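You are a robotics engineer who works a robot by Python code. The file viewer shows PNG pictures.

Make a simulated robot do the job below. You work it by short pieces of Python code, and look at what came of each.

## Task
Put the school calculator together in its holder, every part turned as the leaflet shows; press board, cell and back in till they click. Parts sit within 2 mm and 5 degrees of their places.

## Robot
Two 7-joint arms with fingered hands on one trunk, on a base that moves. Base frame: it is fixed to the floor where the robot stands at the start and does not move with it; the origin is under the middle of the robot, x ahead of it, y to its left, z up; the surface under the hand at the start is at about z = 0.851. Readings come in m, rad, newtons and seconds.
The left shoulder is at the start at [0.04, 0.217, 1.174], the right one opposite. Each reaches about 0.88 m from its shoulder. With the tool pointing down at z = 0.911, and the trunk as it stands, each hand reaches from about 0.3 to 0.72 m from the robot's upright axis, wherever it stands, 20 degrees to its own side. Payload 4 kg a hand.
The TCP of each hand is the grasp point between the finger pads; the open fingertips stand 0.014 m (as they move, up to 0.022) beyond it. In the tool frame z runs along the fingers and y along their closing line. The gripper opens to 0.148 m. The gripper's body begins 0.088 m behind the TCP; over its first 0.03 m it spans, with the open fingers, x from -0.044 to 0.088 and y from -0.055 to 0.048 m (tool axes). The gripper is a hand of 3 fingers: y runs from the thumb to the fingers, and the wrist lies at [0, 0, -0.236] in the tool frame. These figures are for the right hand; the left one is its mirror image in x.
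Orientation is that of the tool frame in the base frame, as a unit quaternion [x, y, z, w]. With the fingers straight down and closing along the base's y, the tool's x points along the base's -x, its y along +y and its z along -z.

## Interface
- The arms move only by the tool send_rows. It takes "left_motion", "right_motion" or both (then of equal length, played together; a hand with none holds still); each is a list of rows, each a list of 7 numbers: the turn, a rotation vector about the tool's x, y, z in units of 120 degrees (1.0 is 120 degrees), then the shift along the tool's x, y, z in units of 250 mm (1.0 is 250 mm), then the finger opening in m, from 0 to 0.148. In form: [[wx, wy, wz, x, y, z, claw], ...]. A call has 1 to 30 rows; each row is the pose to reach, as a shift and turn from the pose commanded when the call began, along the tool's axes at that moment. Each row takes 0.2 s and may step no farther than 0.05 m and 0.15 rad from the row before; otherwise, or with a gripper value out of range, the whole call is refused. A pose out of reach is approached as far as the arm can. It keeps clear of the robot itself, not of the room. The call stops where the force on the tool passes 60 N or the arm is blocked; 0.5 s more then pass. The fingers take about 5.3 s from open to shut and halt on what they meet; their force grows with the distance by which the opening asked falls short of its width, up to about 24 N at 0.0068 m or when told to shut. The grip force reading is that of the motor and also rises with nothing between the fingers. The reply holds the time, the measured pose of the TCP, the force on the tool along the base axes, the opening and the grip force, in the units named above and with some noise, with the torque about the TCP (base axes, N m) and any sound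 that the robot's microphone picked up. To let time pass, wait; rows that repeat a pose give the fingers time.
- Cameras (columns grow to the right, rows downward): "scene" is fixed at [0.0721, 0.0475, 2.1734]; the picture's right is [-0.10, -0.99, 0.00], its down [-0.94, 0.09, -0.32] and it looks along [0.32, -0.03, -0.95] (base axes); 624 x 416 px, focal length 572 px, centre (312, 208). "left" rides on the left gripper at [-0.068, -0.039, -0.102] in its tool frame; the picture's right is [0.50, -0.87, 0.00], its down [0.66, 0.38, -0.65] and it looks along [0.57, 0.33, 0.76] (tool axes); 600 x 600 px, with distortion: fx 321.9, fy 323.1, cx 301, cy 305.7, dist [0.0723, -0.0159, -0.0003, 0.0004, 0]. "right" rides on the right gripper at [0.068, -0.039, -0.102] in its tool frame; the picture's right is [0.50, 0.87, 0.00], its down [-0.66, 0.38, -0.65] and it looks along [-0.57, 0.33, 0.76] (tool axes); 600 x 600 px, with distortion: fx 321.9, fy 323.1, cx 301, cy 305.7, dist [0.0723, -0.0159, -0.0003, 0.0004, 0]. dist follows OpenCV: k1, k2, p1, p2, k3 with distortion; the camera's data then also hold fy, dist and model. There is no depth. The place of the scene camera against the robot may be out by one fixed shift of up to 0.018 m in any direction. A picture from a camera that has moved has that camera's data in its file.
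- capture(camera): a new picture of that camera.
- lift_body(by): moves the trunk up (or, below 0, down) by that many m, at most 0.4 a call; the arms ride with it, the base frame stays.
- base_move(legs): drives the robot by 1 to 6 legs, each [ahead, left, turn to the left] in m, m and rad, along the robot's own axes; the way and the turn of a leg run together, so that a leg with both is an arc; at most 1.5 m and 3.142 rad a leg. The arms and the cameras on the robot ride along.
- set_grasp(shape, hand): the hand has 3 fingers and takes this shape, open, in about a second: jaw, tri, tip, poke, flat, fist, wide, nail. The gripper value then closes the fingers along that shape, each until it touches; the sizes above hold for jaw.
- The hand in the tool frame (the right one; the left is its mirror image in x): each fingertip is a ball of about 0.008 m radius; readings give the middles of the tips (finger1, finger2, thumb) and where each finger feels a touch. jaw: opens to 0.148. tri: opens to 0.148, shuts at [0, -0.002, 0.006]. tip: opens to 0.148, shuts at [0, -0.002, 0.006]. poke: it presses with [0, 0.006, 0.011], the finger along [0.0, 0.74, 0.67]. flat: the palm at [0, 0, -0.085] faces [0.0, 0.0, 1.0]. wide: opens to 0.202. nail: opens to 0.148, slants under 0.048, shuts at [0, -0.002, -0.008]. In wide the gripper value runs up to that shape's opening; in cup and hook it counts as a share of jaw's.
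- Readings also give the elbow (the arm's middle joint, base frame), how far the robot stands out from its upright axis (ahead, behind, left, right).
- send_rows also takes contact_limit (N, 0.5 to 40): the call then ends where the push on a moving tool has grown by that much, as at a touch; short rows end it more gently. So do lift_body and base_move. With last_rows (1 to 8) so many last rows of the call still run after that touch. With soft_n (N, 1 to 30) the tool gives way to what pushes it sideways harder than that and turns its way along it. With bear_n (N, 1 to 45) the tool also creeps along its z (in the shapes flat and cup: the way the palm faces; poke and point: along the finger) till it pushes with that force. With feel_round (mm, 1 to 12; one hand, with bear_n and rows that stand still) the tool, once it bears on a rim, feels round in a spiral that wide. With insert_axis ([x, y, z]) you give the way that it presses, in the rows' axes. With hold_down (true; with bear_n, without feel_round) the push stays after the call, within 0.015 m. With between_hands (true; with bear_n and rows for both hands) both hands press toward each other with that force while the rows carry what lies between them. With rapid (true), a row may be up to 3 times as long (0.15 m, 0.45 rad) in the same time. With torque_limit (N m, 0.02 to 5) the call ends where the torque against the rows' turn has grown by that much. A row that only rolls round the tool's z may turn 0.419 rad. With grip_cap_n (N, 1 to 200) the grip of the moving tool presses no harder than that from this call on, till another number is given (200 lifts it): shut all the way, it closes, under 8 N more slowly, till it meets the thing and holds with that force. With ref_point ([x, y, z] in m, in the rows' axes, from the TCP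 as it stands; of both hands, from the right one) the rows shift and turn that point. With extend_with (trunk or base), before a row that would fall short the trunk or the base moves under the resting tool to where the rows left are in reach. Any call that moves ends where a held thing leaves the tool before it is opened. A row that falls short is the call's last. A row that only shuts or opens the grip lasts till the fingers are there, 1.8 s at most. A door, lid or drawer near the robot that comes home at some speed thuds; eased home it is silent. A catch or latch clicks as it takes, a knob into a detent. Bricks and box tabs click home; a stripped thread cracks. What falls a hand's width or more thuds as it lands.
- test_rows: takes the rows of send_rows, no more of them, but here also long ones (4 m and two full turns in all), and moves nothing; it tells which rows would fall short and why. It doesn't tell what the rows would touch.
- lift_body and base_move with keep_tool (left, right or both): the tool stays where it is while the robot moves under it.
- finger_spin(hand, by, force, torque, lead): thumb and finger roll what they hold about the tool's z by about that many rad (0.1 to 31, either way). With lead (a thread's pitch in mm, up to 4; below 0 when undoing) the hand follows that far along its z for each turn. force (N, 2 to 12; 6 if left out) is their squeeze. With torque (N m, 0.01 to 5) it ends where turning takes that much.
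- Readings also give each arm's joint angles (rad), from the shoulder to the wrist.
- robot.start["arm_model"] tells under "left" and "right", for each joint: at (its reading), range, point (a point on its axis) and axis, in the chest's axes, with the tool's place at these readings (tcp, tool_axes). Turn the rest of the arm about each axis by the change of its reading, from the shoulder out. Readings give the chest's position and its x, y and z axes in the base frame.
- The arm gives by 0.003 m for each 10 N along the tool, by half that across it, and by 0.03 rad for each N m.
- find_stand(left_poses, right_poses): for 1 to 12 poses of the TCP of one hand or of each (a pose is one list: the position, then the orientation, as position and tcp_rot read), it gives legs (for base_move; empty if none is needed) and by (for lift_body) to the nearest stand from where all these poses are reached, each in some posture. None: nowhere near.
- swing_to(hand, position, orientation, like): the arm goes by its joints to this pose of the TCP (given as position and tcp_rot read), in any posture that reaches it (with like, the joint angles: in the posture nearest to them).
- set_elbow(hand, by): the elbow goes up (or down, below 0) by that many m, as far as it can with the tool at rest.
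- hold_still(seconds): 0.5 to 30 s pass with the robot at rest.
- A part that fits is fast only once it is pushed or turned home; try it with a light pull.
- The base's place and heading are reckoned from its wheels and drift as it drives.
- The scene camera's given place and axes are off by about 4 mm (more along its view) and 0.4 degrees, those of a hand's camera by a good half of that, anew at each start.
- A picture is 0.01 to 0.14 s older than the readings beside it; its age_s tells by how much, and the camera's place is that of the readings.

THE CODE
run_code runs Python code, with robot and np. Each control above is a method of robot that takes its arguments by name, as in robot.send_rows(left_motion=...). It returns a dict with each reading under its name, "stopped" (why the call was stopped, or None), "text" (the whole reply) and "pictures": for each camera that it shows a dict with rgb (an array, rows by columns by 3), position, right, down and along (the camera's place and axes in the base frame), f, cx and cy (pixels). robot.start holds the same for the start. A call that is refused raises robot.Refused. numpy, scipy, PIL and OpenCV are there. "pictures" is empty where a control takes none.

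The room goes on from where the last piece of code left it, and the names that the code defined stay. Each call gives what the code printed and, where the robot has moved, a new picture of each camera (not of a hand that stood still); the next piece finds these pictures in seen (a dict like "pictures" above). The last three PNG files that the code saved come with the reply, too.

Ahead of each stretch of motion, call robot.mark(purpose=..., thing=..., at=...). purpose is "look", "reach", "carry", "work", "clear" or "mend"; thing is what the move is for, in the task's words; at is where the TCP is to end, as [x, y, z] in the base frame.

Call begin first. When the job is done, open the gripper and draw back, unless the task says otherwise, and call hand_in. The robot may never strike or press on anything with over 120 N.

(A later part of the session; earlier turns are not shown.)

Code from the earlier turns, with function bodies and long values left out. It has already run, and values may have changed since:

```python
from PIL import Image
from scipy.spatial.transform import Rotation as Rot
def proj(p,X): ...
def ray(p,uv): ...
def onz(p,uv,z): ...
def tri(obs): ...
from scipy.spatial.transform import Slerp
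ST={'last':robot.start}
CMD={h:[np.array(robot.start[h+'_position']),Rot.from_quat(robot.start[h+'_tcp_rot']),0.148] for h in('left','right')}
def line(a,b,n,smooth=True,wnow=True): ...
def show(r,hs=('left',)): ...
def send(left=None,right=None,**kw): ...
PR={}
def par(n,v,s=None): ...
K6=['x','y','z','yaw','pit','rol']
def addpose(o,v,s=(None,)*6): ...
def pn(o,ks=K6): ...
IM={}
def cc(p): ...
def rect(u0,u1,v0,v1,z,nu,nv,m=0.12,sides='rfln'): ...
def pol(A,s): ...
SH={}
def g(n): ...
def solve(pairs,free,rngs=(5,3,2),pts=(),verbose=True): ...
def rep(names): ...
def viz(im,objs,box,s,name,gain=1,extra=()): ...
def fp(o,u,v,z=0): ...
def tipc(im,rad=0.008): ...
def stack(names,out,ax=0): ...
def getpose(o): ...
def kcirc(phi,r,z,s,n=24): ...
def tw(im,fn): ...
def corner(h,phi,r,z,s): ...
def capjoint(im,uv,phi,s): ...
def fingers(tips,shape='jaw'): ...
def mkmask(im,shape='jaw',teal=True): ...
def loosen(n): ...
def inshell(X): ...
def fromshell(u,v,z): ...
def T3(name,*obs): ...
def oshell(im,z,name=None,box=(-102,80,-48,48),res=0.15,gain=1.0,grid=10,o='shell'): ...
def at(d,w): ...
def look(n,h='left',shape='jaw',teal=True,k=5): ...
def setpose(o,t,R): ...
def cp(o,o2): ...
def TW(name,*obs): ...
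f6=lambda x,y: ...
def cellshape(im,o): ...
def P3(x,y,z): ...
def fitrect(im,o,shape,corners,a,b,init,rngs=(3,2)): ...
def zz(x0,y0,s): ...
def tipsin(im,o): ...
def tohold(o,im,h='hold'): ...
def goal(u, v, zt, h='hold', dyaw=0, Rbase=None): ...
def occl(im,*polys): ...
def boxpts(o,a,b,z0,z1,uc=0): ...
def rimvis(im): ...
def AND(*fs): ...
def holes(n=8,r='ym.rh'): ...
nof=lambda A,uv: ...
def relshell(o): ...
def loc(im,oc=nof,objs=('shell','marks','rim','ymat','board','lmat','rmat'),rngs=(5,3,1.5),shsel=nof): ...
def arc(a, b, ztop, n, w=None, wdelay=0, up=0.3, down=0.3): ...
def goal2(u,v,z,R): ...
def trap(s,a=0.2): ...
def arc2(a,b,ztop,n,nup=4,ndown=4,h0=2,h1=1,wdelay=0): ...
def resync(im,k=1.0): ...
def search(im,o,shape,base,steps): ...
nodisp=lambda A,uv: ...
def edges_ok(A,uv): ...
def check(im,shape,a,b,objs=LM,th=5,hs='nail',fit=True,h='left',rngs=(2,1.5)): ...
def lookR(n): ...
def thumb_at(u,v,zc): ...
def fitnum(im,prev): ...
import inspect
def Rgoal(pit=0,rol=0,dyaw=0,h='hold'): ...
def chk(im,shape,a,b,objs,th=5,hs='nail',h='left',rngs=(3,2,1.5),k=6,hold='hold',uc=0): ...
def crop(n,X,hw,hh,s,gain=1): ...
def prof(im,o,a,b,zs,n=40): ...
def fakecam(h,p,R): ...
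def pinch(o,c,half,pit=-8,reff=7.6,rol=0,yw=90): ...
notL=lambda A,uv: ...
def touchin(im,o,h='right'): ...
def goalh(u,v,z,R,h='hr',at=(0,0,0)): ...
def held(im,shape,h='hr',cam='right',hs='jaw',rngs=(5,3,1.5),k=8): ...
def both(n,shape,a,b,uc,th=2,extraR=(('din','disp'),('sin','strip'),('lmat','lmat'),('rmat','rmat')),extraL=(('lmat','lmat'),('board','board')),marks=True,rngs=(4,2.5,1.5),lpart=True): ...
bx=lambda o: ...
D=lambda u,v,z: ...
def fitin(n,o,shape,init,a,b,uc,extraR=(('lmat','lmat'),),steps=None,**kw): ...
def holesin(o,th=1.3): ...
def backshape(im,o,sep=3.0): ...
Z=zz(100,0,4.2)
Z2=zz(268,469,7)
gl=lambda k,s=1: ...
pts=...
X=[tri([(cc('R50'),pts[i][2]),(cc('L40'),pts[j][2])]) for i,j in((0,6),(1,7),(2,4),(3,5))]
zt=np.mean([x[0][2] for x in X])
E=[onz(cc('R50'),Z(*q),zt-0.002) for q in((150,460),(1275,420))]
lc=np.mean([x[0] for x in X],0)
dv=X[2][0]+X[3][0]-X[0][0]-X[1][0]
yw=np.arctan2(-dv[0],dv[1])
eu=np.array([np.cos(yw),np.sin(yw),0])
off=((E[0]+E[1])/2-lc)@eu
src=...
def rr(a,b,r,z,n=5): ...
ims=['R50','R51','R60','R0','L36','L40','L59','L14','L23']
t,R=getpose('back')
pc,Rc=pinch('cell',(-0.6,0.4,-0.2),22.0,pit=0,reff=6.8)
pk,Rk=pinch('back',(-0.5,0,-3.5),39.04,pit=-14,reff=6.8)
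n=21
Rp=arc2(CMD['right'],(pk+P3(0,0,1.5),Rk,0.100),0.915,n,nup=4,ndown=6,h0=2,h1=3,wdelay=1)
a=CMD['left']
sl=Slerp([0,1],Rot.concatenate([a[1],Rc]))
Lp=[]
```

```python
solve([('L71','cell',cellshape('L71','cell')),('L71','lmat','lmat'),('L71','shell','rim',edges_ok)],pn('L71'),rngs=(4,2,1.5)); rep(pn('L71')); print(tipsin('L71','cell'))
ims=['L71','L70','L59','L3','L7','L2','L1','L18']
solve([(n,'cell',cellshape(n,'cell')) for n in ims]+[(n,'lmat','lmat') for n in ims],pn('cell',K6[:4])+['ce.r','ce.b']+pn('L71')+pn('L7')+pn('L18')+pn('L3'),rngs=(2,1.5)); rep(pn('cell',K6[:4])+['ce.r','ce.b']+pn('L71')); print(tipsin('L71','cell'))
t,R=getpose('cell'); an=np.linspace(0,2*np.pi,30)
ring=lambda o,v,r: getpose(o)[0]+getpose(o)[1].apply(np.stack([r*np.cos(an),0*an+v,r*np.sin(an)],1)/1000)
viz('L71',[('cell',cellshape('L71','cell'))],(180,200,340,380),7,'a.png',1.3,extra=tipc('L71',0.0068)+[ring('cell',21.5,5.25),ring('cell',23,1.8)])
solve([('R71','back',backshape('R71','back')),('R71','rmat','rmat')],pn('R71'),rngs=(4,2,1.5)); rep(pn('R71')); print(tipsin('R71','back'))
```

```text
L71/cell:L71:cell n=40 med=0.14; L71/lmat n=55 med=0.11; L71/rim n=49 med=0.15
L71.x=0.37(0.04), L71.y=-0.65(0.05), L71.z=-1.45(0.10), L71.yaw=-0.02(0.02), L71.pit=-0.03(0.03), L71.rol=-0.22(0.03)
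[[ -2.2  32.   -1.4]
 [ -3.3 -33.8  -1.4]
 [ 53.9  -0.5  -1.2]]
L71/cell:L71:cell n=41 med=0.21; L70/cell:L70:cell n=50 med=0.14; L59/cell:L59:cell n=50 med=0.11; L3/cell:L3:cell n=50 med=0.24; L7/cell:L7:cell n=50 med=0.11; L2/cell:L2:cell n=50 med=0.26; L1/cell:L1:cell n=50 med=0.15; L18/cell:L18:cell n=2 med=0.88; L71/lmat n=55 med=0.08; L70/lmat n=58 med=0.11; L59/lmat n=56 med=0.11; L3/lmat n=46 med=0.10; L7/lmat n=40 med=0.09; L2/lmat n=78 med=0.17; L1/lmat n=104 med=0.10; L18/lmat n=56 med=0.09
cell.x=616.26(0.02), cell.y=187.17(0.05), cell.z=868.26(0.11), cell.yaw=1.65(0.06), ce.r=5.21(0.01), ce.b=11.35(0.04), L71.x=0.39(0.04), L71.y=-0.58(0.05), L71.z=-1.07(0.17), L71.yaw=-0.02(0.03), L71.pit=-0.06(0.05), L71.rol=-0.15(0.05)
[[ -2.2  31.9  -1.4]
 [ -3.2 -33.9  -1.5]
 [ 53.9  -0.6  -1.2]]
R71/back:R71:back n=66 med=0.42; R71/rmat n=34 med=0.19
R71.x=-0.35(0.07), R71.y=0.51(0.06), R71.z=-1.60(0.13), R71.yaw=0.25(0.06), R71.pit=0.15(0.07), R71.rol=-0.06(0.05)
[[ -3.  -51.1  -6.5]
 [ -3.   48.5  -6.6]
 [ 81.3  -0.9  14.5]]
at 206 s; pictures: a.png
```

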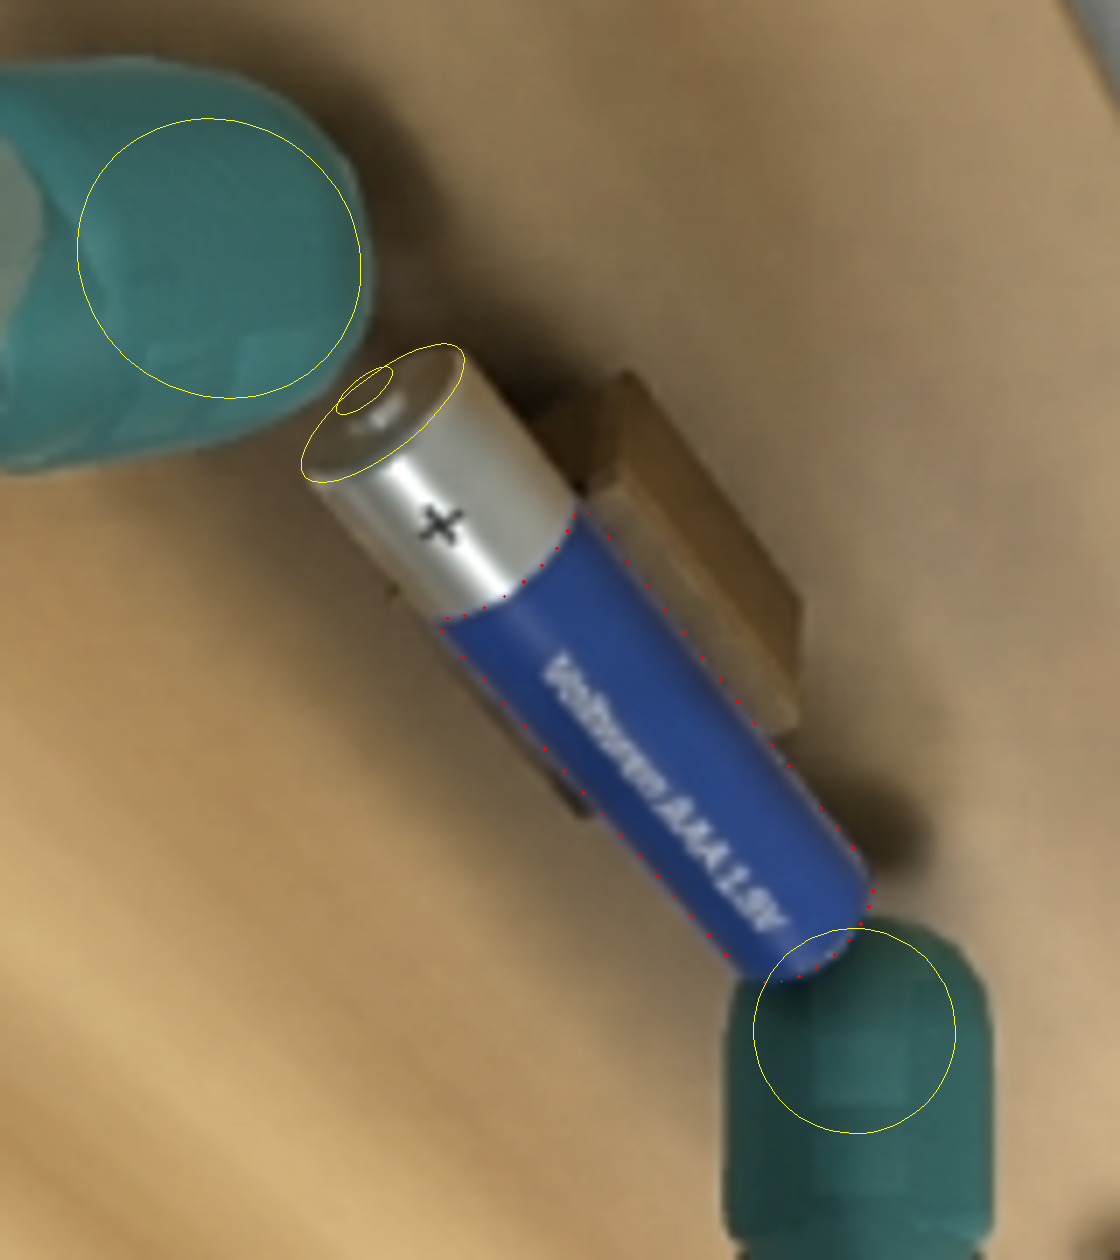

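```python
resync('L71',1.0); resync('R71',1.0)
p,R,w=CMD['left']; pl=p+P3(-0.4,1.4,1.8); p2,R2,w2=CMD['right']; pr=p2+P3(0,1.9,3.0)
r=send(left=[(pl,R,0.060)]+[(pl,R,0.042)]*4,right=[((p2+pr)/2,R2,w2)]+[(pr,R2,w2)]*4,grip_cap_n=2)
look('L72','left',teal=False,k=8); look('R72','right',teal=False,k=8)
loc('L72',edges_ok,objs=('lmat','rim'))
addpose('hc',[0]*6); addpose('c72',[0]*6,[2,2,2,3,0.01,3]); cp('cell','c72')
def cellshape2(im,o):
    k0=cellshape(im,o); key=k0+'+'
    def f():
        t,R=getpose(o); c=R.inv().apply(cc(im)['position']-t); a=np.arctan2(c[2],c[0])+np.linspace(-0.7,0.7,7); r=g('ce.r')
        return np.vstack([SH[k0](),pol(np.stack([r*np.cos(a),0*a+g('ce.l1'),r*np.sin(a),-np.sin(a),0*a,np.cos(a)],1),0)])
    SH[key]=f; return key
solve([(n,'cell',cellshape2(n,'cell')) for n in('L71','L70','L59')],['ce.l1'],rngs=(2,1.5)); rep(['ce.l1'])
solve([('L72','c72',cellshape2('L72','c72'))],pn('c72'),rngs=(3,2,1.5)); rep(pn('c72')); print(tipsin('L72','c72').tolist(),touchin('L72','c72','left'))
viz('L72',[('c72',cellshape2('L72','c72'))],(180,200,340,380),6,'a.png',1.3,extra=tipc('L72',0.0068))
```

```text
t 207.2 stopped: None
left pos [0.6322 0.1873 0.8749] ypr [91.78 -0.08 -0.24] cmd [0.6324 0.1887 0.8743] F [-0.6, -0.1, 0.7] T [-0.02, 0.04, 0.01] w 0.0512 g 2.0
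  tips [[-0.0283, 0.0158, 0.0057], [0.0285, 0.0154, 0.0064], [-0.0002, -0.0313, 0.0051]]
right pos [ 0.5364 -0.3034  0.8773] ypr [ 91.48  -0.06 -14.05] cmd [ 0.5375 -0.3045  0.8774] F [1.2, 0.6, -0.1] T [-0.03, 0.02, -0.02] w 0.0998 g 0.0
  tips [[0.05, 0.0293, 0.0061], [-0.0496, 0.0288, 0.0061], [0.0003, -0.0579, 0.0059]]
   left_mean force : [-0.17, -0.23, 0.12]
   left_touch : [[-0.0223, 0.0149, 0.0061], [0.0227, 0.0158, 0.0063], None]
   right_mean force : [-0.14, 0.07, -0.34]
   left joints allow a turn about the tool's z of : [3.142, -3.142]
   right joints allow a turn about the tool's z of : [2.967, -3.665]
L72/lmat n=51 med=0.09; L72/rim n=49 med=0.12
L72.x=0.23(0.05), L72.y=0.38(0.06), L72.z=-0.31(0.22), L72.yaw=-0.00(0.02), L72.pit=-0.04(0.03), L72.rol=-0.06(0.05)
L71/cell:L71:cell+ n=48 med=0.23; L70/cell:L70:cell+ n=53 med=0.16; L59/cell:L59:cell+ n=55 med=0.11
ce.l1=21.71(0.04)
L72/cell:L72:c72+ n=37 med=0.36
c72.x=615.79(0.34), c72.y=186.10(0.62), c72.z=867.75(0.69), c72.yaw=2.68(1.18), c72.pit=-0.00(0.01), c72.rol=0.04(2.17)
[[1.1, 29.7, 1.2], [0.5, -27.1, 0.5], [47.7, 0.8, 2.0]] [[1.9, 23.6, 0.8], [0.2, -21.3, 0.6], None]
at 210 s; pictures: scene, left, a.png
```

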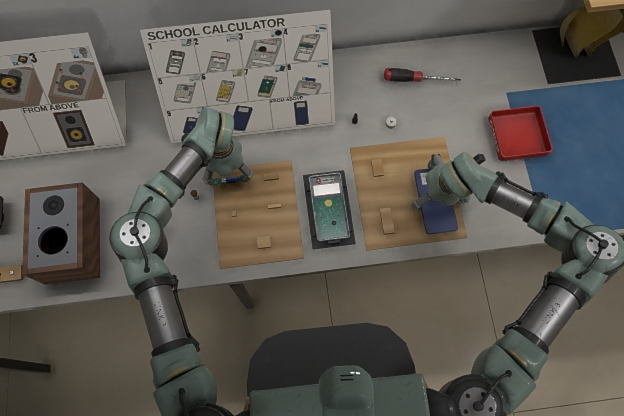

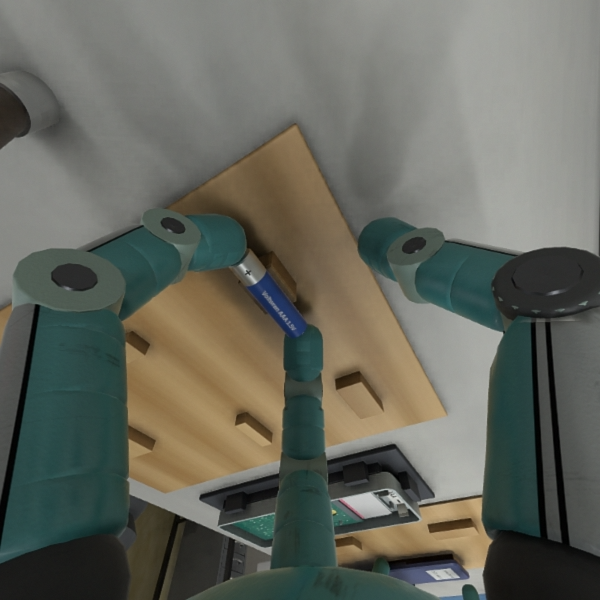

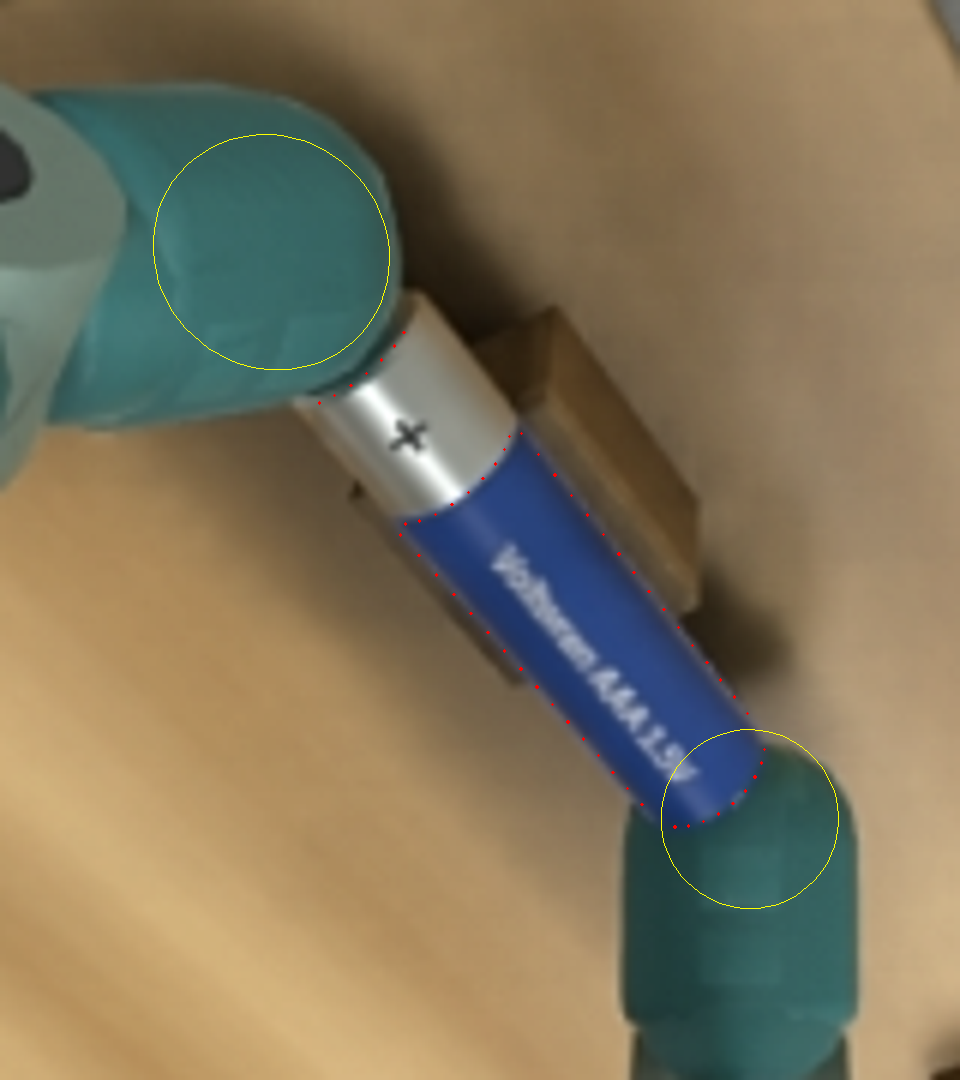

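```python
cp('cell','c72'); IM['L72']['mask'][:]=False
solve([('L72','c72',cellshape('L72','c72'))],pn('c72',['x','y','yaw']),rngs=(3,2,1.5)); rep(pn('c72')); print(tipsin('L72','c72').tolist())
tohold('c72','L72','hc'); rep(pn('hc'))
Rg=Rgoal(0,0,0,'hc')
robot.mark(purpose='carry',thing='cell',at=list(map(float,goalh(59.15,-0.3,14.8,Rg,'hc'))))
p,R,w=CMD['left']
r=send(left=line(CMD['left'],(p+P3(0,0,6),R,w),3))
look('L73','left',teal=False,k=6)
viz('L73',[('hc@L73',cellshape('L73','hc@L73'))],(180,200,340,380),5,'a.png',1.3)
```

```text
L72/cell:L72:c72 n=49 med=0.35
c72.x=616.05(0.04), c72.y=186.49(0.06), c72.z=868.26(0.00), c72.yaw=2.58(0.22), c72.pit=0.00(0.00), c72.rol=0.00(0.00)
[[0.7, 29.3, 0.7], [0.3, -27.5, -0.0], [47.4, 0.5, 1.5]]
hc.x=1.00(0.00), hc.y=16.11(0.00), hc.z=6.41(0.00), hc.yaw=-90.86(0.00), hc.pit=-0.26(0.00), hc.rol=179.95(0.00)
t 210.8 stopped: None
left pos [0.6313 0.1895 0.8805] ypr [91.78 -0.08 -0.24] cmd [0.6324 0.1887 0.8803] F [0.2, 0.2, 0.0] T [0.0, -0.03, -0.01] w 0.05 g 1.5
  tips [[-0.0289, 0.0159, 0.006], [0.0285, 0.0154, 0.0064], [-0.0002, -0.0313, 0.0051]]
   left_touch : [[-0.0217, 0.016, 0.0061], [0.0216, 0.016, 0.0063], None]
   left joints allow a turn about the tool's z of : [3.142, -3.142]
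at 212 s; pictures: scene, left, a.png
```

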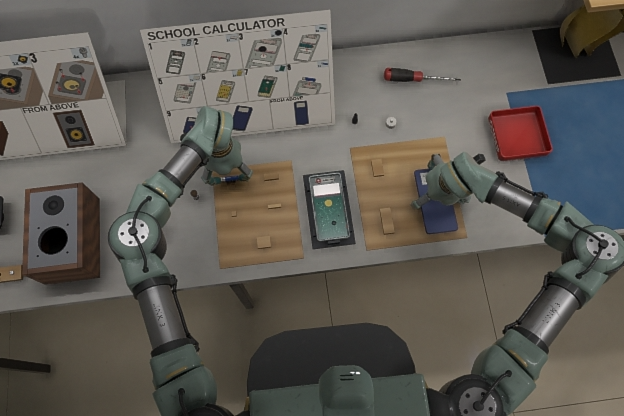

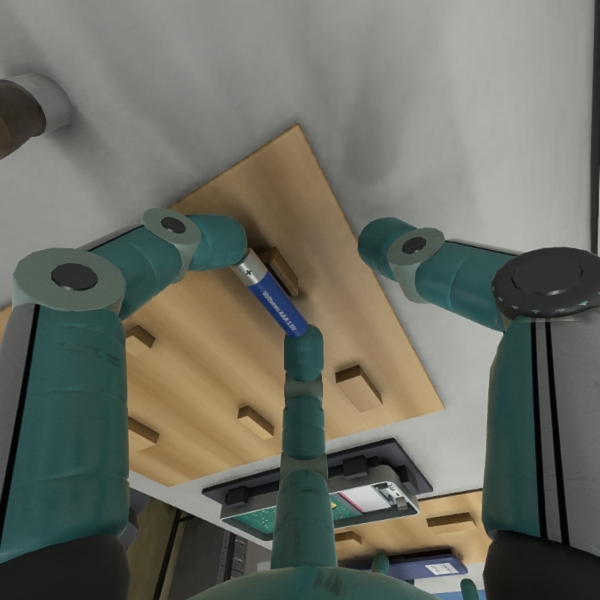

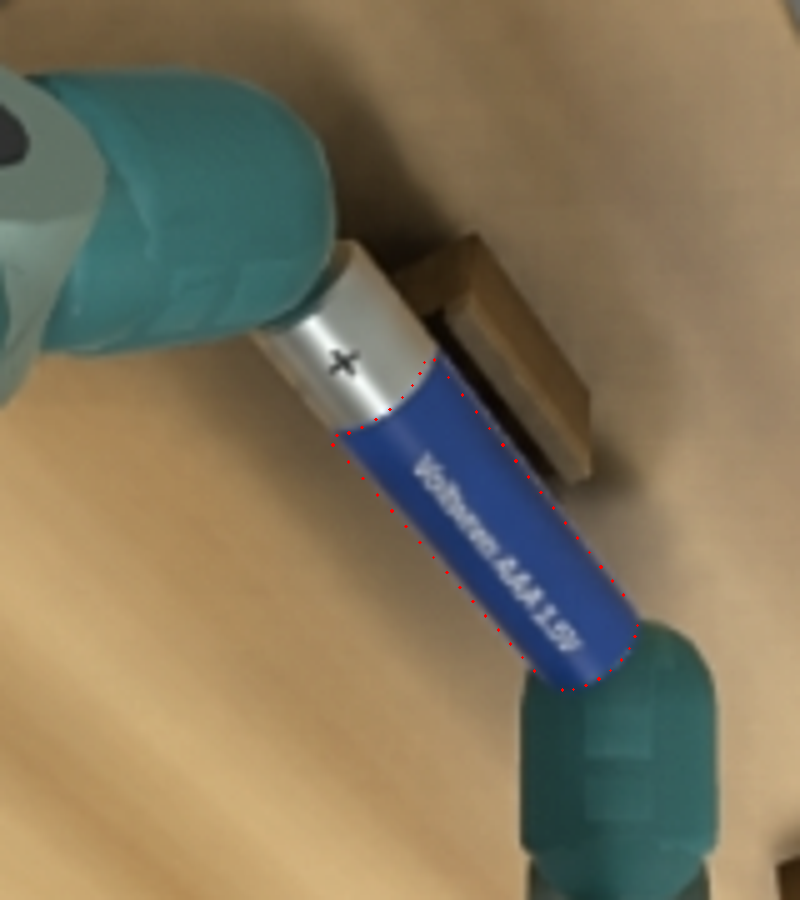

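```python
IM['L73']['mask'][:]=False
solve([('L73','hc@L73',cellshape('L73','hc@L73'))],pn('hc',['x','y','yaw']),rngs=(2,1.5)); rep(pn('hc'))
resync('L73',0.5)
Rg=Rgoal(0,0,0,'hc'); pg=goalh(59.6,-0.7,20,Rg,'hc'); print(pg)
r=send(left=arc2(CMD['left'],(pg,Rg,0.042),pg[2]+0.012,16,nup=5,ndown=4,h0=1,h1=2))
look('L74','left',teal=False,k=8); look('R74','right',teal=False,k=8)
def cellchk(im,o='hc'):
    oc=occl(im,boxpts(o+'@'+im,5.3,23,-5.3,5.3))
    loc(im,oc,objs=('marks','rim',('din','disp'),('bin','board2'),'rmat'),shsel=lambda A,uv:A[:,0]>50)
    m=IM[im]['mask'].copy(); IM[im]['mask'][:]=False
    solve([(im,o+'@'+im,cellshape(im,o+'@'+im))],pn(o,['x','y','yaw']),rngs=(3,2,1.5)); IM[im]['mask']=m; rep(pn(o)); print('cell',relshell(o+'@'+im),tipsin(im,'shell').tolist())
setpose('bin',fromshell(0,-0.1,4.25),getpose('shell')[1])
cellchk('L74')
viz('L74',[('hc@L74',cellshape('L74','hc@L74')),('shell','rim'),('bin','board'),('din','disp')],(50,130,450,480),3,'a.png',1.3)
```

```text
L73/cell:L73:hc@L73 n=50 med=0.19
hc.x=0.93(0.05), hc.y=15.40(0.04), hc.z=6.41(0.00), hc.yaw=-89.17(0.18), hc.pit=-0.26(0.00), hc.rol=179.95(0.00)
[ 0.6079 -0.0428  0.8912]
t 218.2 stopped: None
left pos [ 0.6065 -0.0427  0.8922] ypr [92.11  0.16  0.  ] cmd [ 0.6079 -0.0428  0.8912] F [-0.2, -0.3, -0.2] T [0.03, 0.0, 0.0] w 0.05 g 1.6
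  tips [[-0.0289, 0.0159, 0.006], [0.0285, 0.0154, 0.0064], [-0.0002, -0.0313, 0.0051]]
   left_touch : [[-0.022, 0.0157, 0.005], [0.023, 0.0164, 0.0059], None]
   left joints allow a turn about the tool's z of : [3.316, -2.793]
L74/marks n=8 med=0.56; L74/rim n=53 med=0.13; L74/disp n=22 med=1.42; L74/board2 n=89 med=0.44; L74/rmat n=25 med=0.42
L74.x=0.27(0.06), L74.y=-0.62(0.12), L74.z=0.29(0.19), L74.yaw=-0.04(0.05), L74.pit=0.10(0.07), L74.rol=0.61(0.07)
L74/cell:L74:hc@L74 n=50 med=0.29
hc.x=0.96(0.05), hc.y=15.41(0.04), hc.z=6.41(0.00), hc.yaw=-89.70(0.20), hc.pit=-0.26(0.00), hc.rol=179.95(0.00)
cell [58.78 -0.5  21.39  0.35  0.28  0.38] [[57.9, 29.4, 22.0], [59.1, -28.0, 21.2], [105.5, 1.2, 22.7]]
at 221 s; pictures: scene, left, a.png
```

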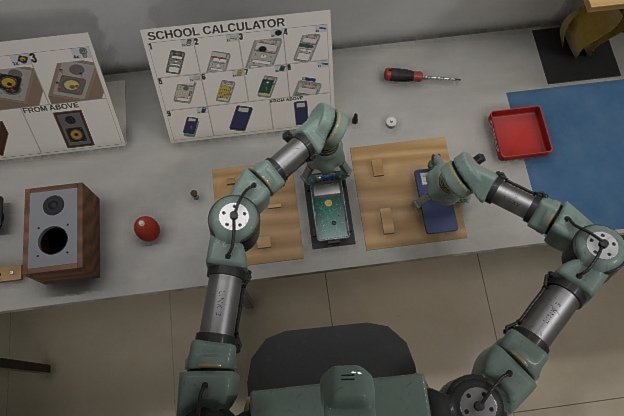

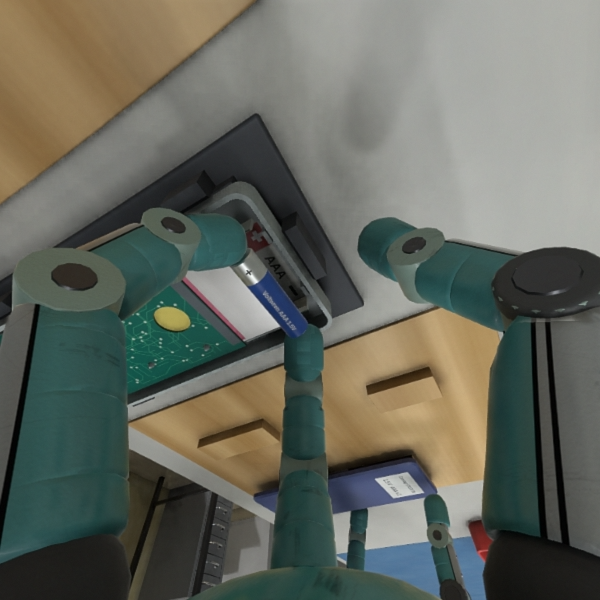

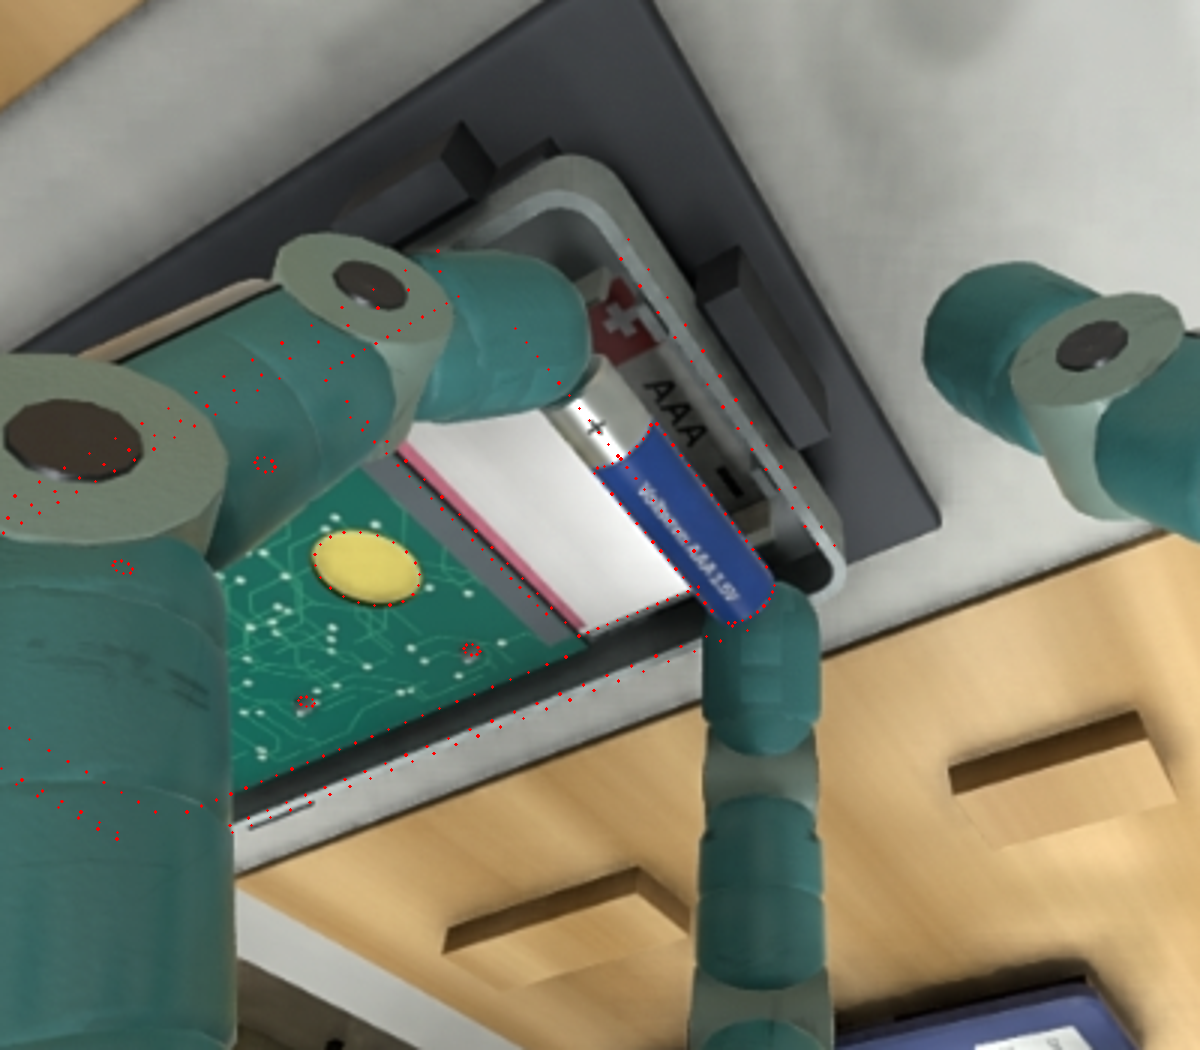

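```python
oc=occl('L74',boxpts('hc@L74',5.3,23,-5.3,5.3))
for k in K6: PR['L74.'+k]=0
far=lambda A,uv:A[:,0]>50
base74=[('L74','shell','rim',oc),('L74','shell','marks',AND(oc,far,rimvis('L74'))),('L74','lmat','lmat'),('L74','back',backshape('L74','back'))]
solve(base74,pn('L74'),rngs=(4,2,1.5)); rep(pn('L74')); print('cell',relshell('hc@L74'))
solve([('L74','rmat','rmat',lambda A,uv:A[:,1]>60)],['rmat.y'],rngs=(3,)); rep(['rmat.y','rm.b'])
dsel=lambda A,uv:A[:,0]>-12
vis=lambda im:(lambda A,uv: rimvis(im)(A+np.r_[0,0,4.25,0,0,0,0],uv))
solve(base74+[('L74','bin','board2'),('L74','din','disp',AND(oc,dsel)),('R70','bin','board2',vis('R70')),('R70','din','disp',dsel),('R70','shell','rim'),('R70','lmat','lmat'),('R70','shell','marks',far)],pn('bin')+pn('din')+pn('L74')+pn('R70'),rngs=(3,2,1.5)); print(relshell('bin'),relshell('din')); rep(pn('L74')); print('cell',relshell('hc@L74'))
viz('L74',[('shell','rim'),('bin','board2'),('din','disp')],(100,170,380,440),4.4,'a.png',1.3)
viz('R70',[('shell','rim'),('bin','board2'),('din','disp')],(80,70,480,380),3.2,'b.png',1.3)
```

```text
L74/rim n=52 med=0.15; L74/marks n=8 med=0.92; L74/lmat n=15 med=0.16; L74/back:L74:back n=74 med=0.12
L74.x=-0.03(0.04), L74.y=-0.90(0.03), L74.z=-0.56(0.09), L74.yaw=-0.02(0.02), L74.pit=-0.09(0.05), L74.rol=-0.24(0.02)
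cell [58.49 -0.87 20.51  0.37  0.12 -0.49]
L74/rmat n=24 med=0.12
rmat.y=-242.58(0.08), rm.b=121.87(0.00)
L74/rim n=52 med=0.13; L74/marks n=8 med=0.85; L74/lmat n=15 med=0.18; L74/back:L74:back n=74 med=0.12; L74/board2 n=88 med=0.32; L74/disp n=8 med=0.08; R70/board2 n=113 med=0.43; R70/disp n=41 med=0.06; R70/rim n=89 med=0.12; R70/lmat n=29 med=0.34; R70/marks n=10 med=0.35
[ 0.27 -0.23  3.83 -0.14  0.63 -0.63] [31.7  -0.34  2.57 -0.12 -0.21 -0.43]
L74.x=-0.06(0.04), L74.y=-0.88(0.03), L74.z=-0.60(0.09), L74.yaw=-0.02(0.02), L74.pit=-0.05(0.05), L74.rol=-0.24(0.02)
cell [58.46 -0.86 20.48  0.37  0.15 -0.49]
at 221 s; pictures: a.png, b.png
```

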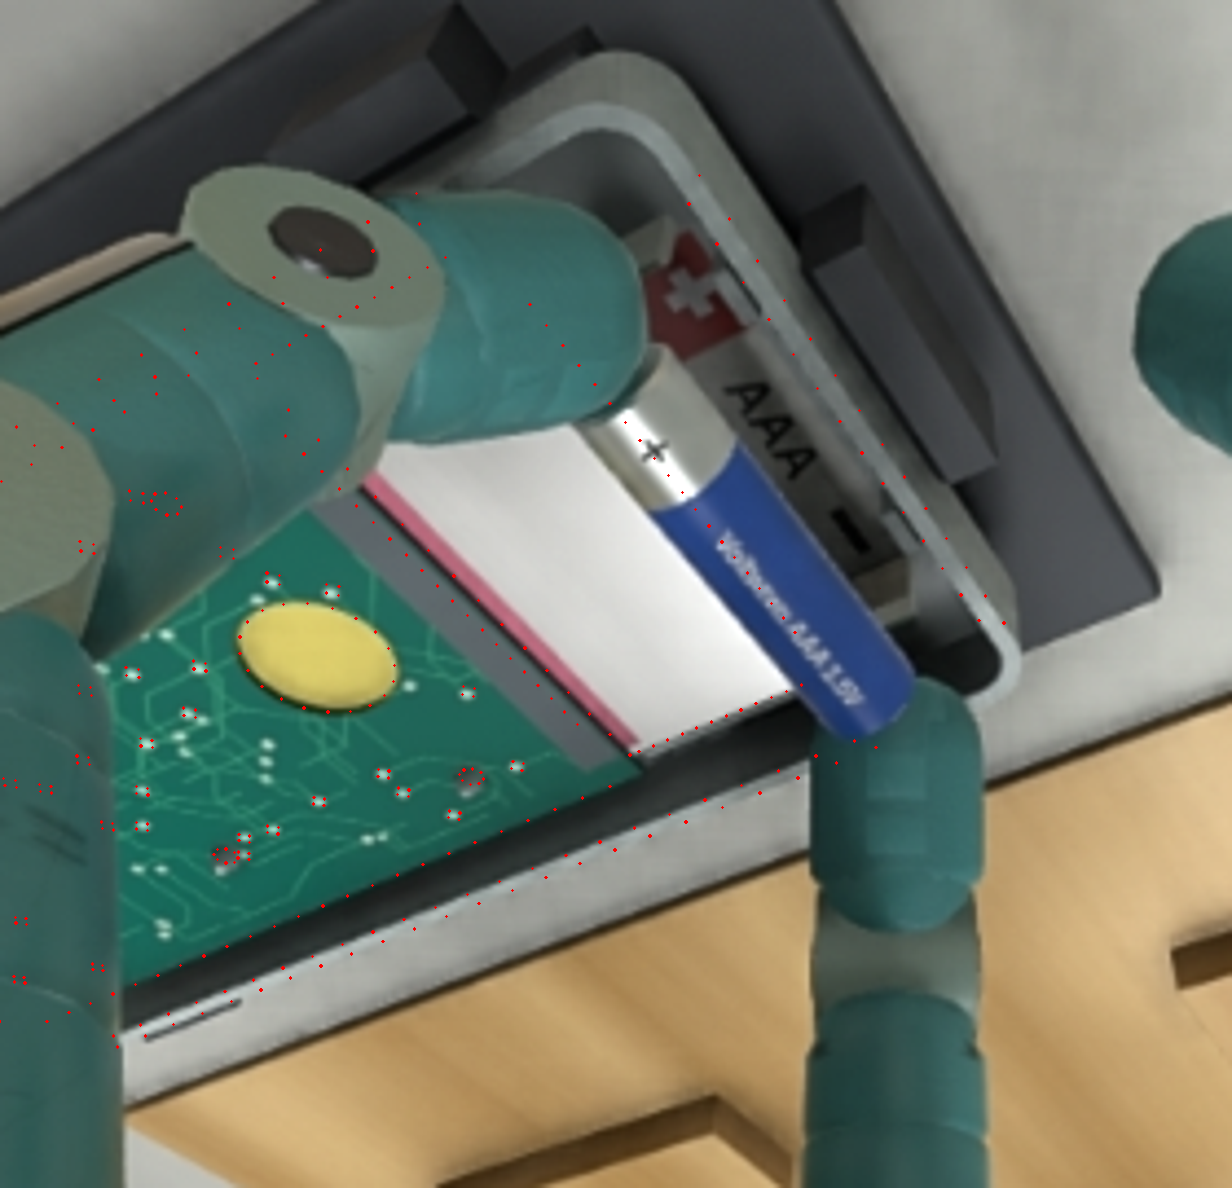

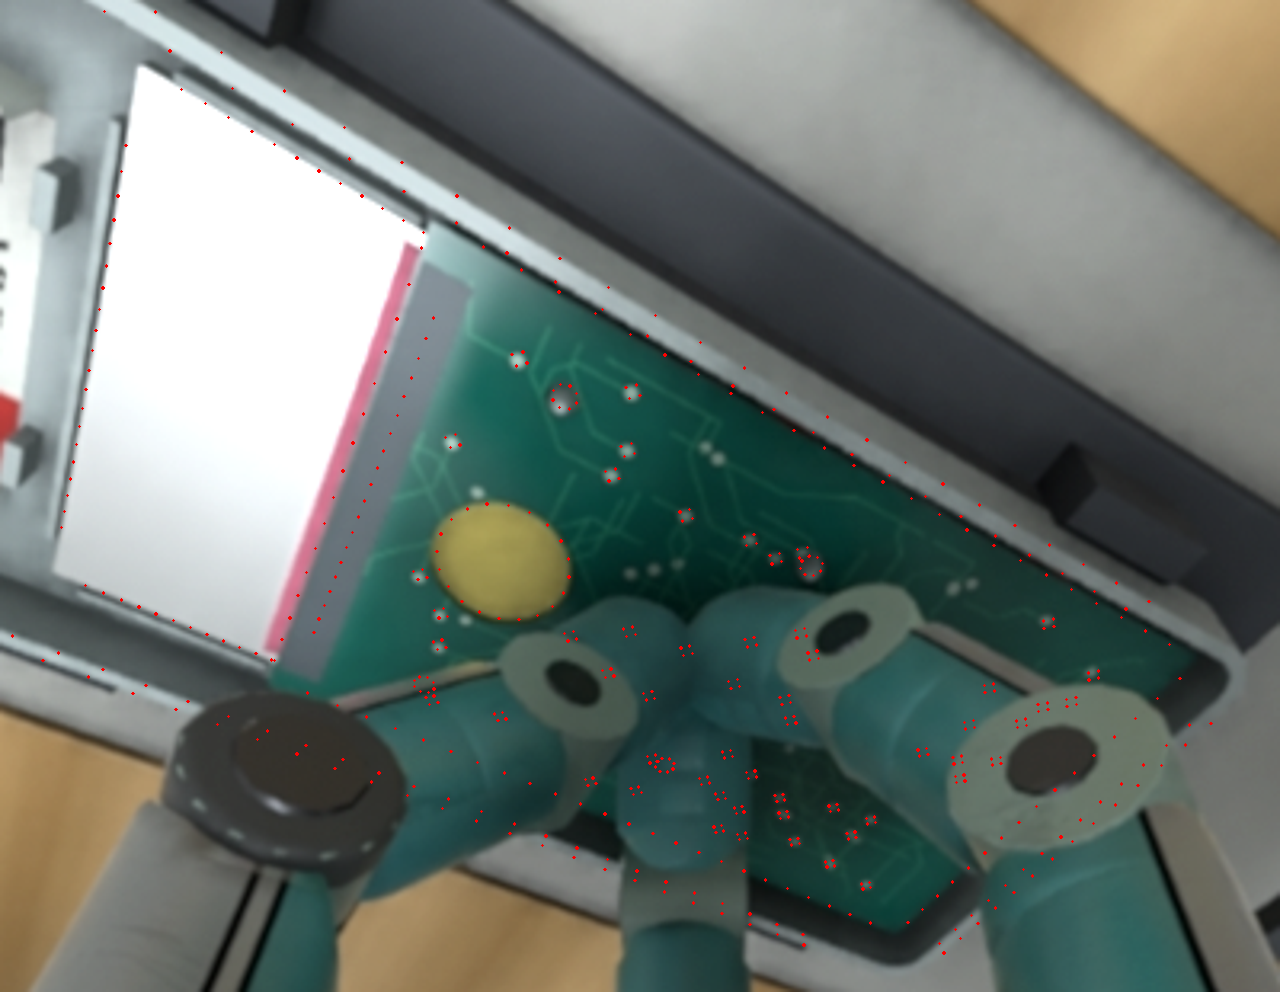

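```python
resync('L74',0.8)
Rg=Rgoal(0,0,0,'hc'); pg=goalh(60.4,-0.7,15.6,Rg,'hc')
r=send(left=line(CMD['left'],(pg,Rg,0.042),4),contact_limit=2)
def locL(im,o='hc@'):
    if o.endswith('@'): o=o+im
    oc=occl(im,boxpts(o,5.3,23,-5.3,5.3))
    solve([(im,'shell','rim',oc),(im,'lmat','lmat'),(im,'back',backshape(im,'back')),(im,'bin','board2'),(im,'din','disp',AND(oc,dsel)),(im,'rmat','rmat',lambda A,uv:A[:,1]>60)],pn(im),rngs=(4,2,1.5)); rep(pn(im))
look('L75','left',teal=False,k=8); locL('L75'); IM['L75']['mask'][:]=False
solve([('L75','hc@L75',cellshape('L75','hc@L75'))],pn('hc',['x','y','yaw']),rngs=(3,2,1.5)); rep(pn('hc')); print('cell',relshell('hc@L75'),tipsin('L75','shell').tolist(),touchin('L75','shell','left'))
viz('L75',[('hc@L75',cellshape('L75','hc@L75')),('shell','rim')],(150,160,380,380),5,'a.png',1.3)
```

```text
t 223.8 stopped: None
left pos [ 0.6093 -0.0426  0.8879] ypr [91.78 -0.33  0.16] cmd [ 0.6087 -0.0429  0.8868] F [1.0, -0.2, -0.4] T [0.01, -0.03, 0.01] w 0.05 g 2.2
  tips [[-0.0289, 0.0159, 0.006], [0.0285, 0.0154, 0.0064], [-0.0002, -0.0313, 0.0051]]
   left_touch : [[-0.0215, 0.0162, 0.0066], [0.0221, 0.0165, 0.0058], None]
   left joints allow a turn about the tool's z of : [3.316, -2.793]
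L75/rim n=51 med=0.13; L75/lmat n=15 med=0.15; L75/back:L75:back n=65 med=0.16; L75/board2 n=84 med=0.32; L75/disp n=10 med=0.09; L75/rmat n=24 med=0.03
L75.x=-1.08(0.04), L75.y=-0.69(0.03), L75.z=-0.01(0.06), L75.yaw=-0.07(0.02), L75.pit=-0.14(0.03), L75.rol=-0.15(0.01)
L75/cell:L75:hc@L75 n=50 med=0.30
hc.x=0.97(0.05), hc.y=15.40(0.04), hc.z=6.41(0.00), hc.yaw=-89.75(0.19), hc.pit=-0.26(0.00), hc.rol=179.95(0.00)
cell [60.41 -0.55 16.39 -0.09  0.23  0.16] [[59.8, 29.3, 16.9], [60.5, -28.1, 16.3], [107.1, 0.7, 17.7]] [[59.5, 21.9, 16.3], [59.4, -21.7, 16.9], None]
at 225 s; pictures: scene, left, a.png
```

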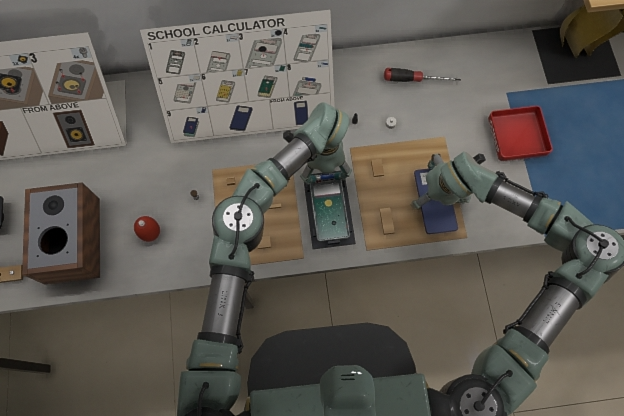

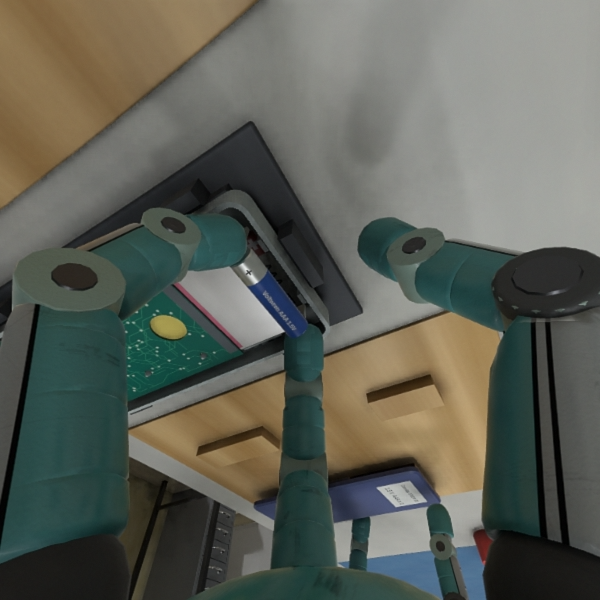

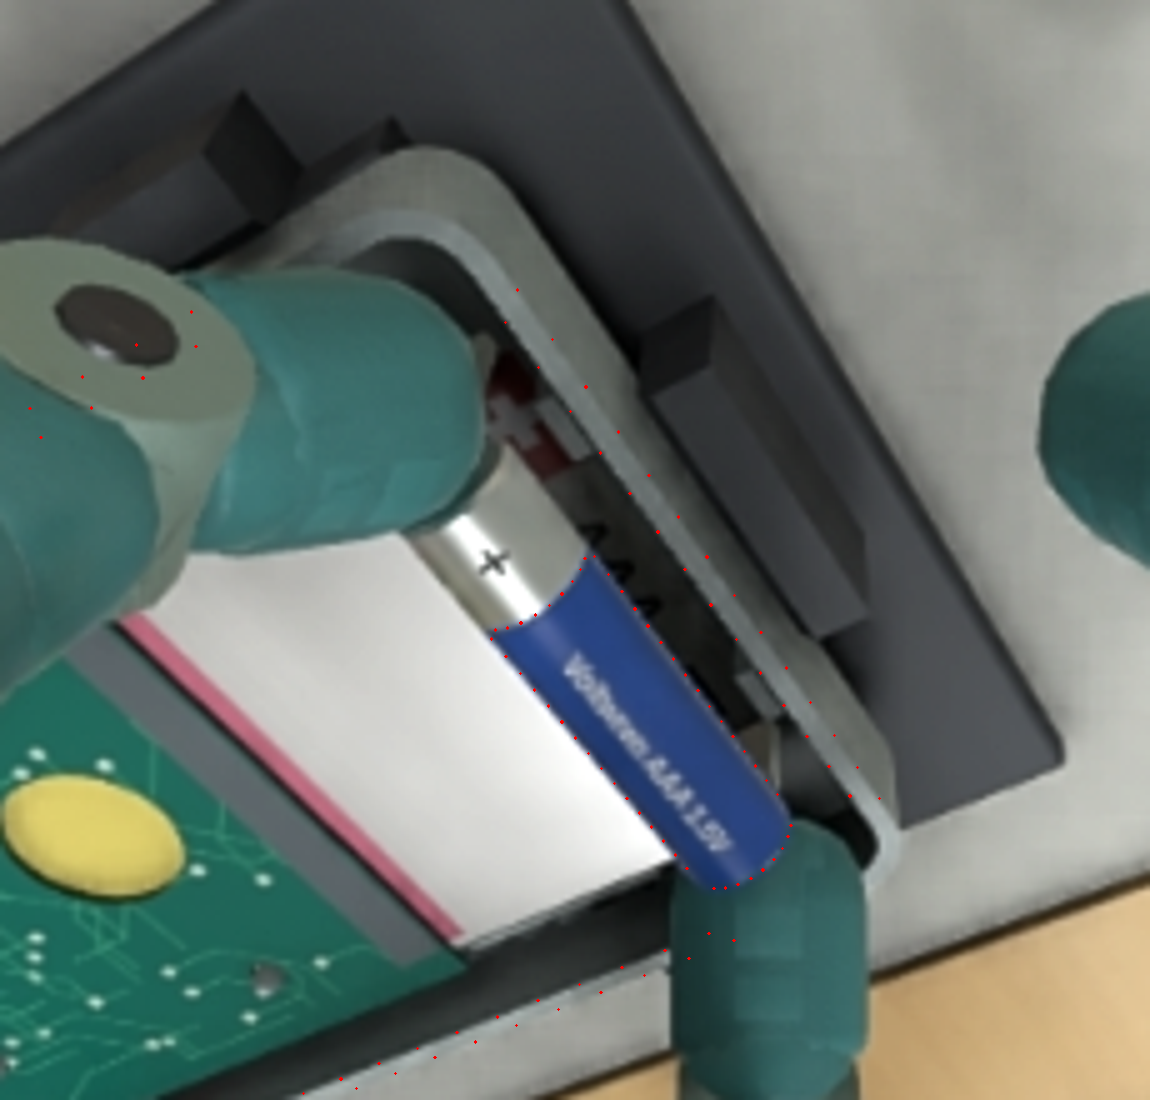

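```python
p,R,w=CMD['left']
robot.mark(purpose='clear',thing='cell',at=list(map(float,p)))
r=send(left=[(p+D(0,-0.2,0),R,0.051),(p+D(0,-0.2,0),R,0.0555)])
look('L76','left',teal=False,k=8)
addpose('cin',[0]*6,[2,2,2,3,0.01,3]); setpose('cin',fromshell(59.15,-0.6,7),getpose('shell')[1])
locL('L76','cin')
solve([('L76','cin',cellshape('L76','cin'))],pn('cin'),rngs=(4,2,1.5)); rep(pn('cin')); print('cell',relshell('cin'))
viz('L76',[('cin',cellshape('L76','cin')),('shell','rim')],(150,160,380,380),5,'a.png',1.6)
```

```text
t 226.1 stopped: None
left pos [ 0.6094 -0.0424  0.888 ] ypr [91.78 -0.32 -0.01] cmd [ 0.6088 -0.0431  0.8868] F [0.3, -0.2, -0.2] T [0.04, -0.02, 0.03] w 0.0563 g 0.0
  tips [[-0.0313, 0.018, 0.006], [0.0312, 0.0185, 0.0066], [-0.0001, -0.0351, 0.0047]]
   left joints allow a turn about the tool's z of : [3.316, -2.793]
L76/rim n=52 med=0.15; L76/lmat n=15 med=0.13; L76/back:L76:back n=67 med=0.15; L76/board2 n=100 med=0.32; L76/disp n=11 med=0.09; L76/rmat n=26 med=0.04
L76.x=-1.11(0.04), L76.y=-0.71(0.03), L76.z=-0.03(0.06), L76.yaw=-0.06(0.02), L76.pit=-0.09(0.03), L76.rol=-0.15(0.01)
L76/cell:L76:cin n=44 med=0.15
cin.x=593.61(0.27), cin.y=-42.51(0.41), cin.z=877.46(0.59), cin.yaw=0.66(0.28), cin.pit=0.00(0.01), cin.rol=3.99(0.54)
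cell [60.65  1.08 12.74 -0.85  0.    3.99]
at 226 s; pictures: scene, left, a.png
```

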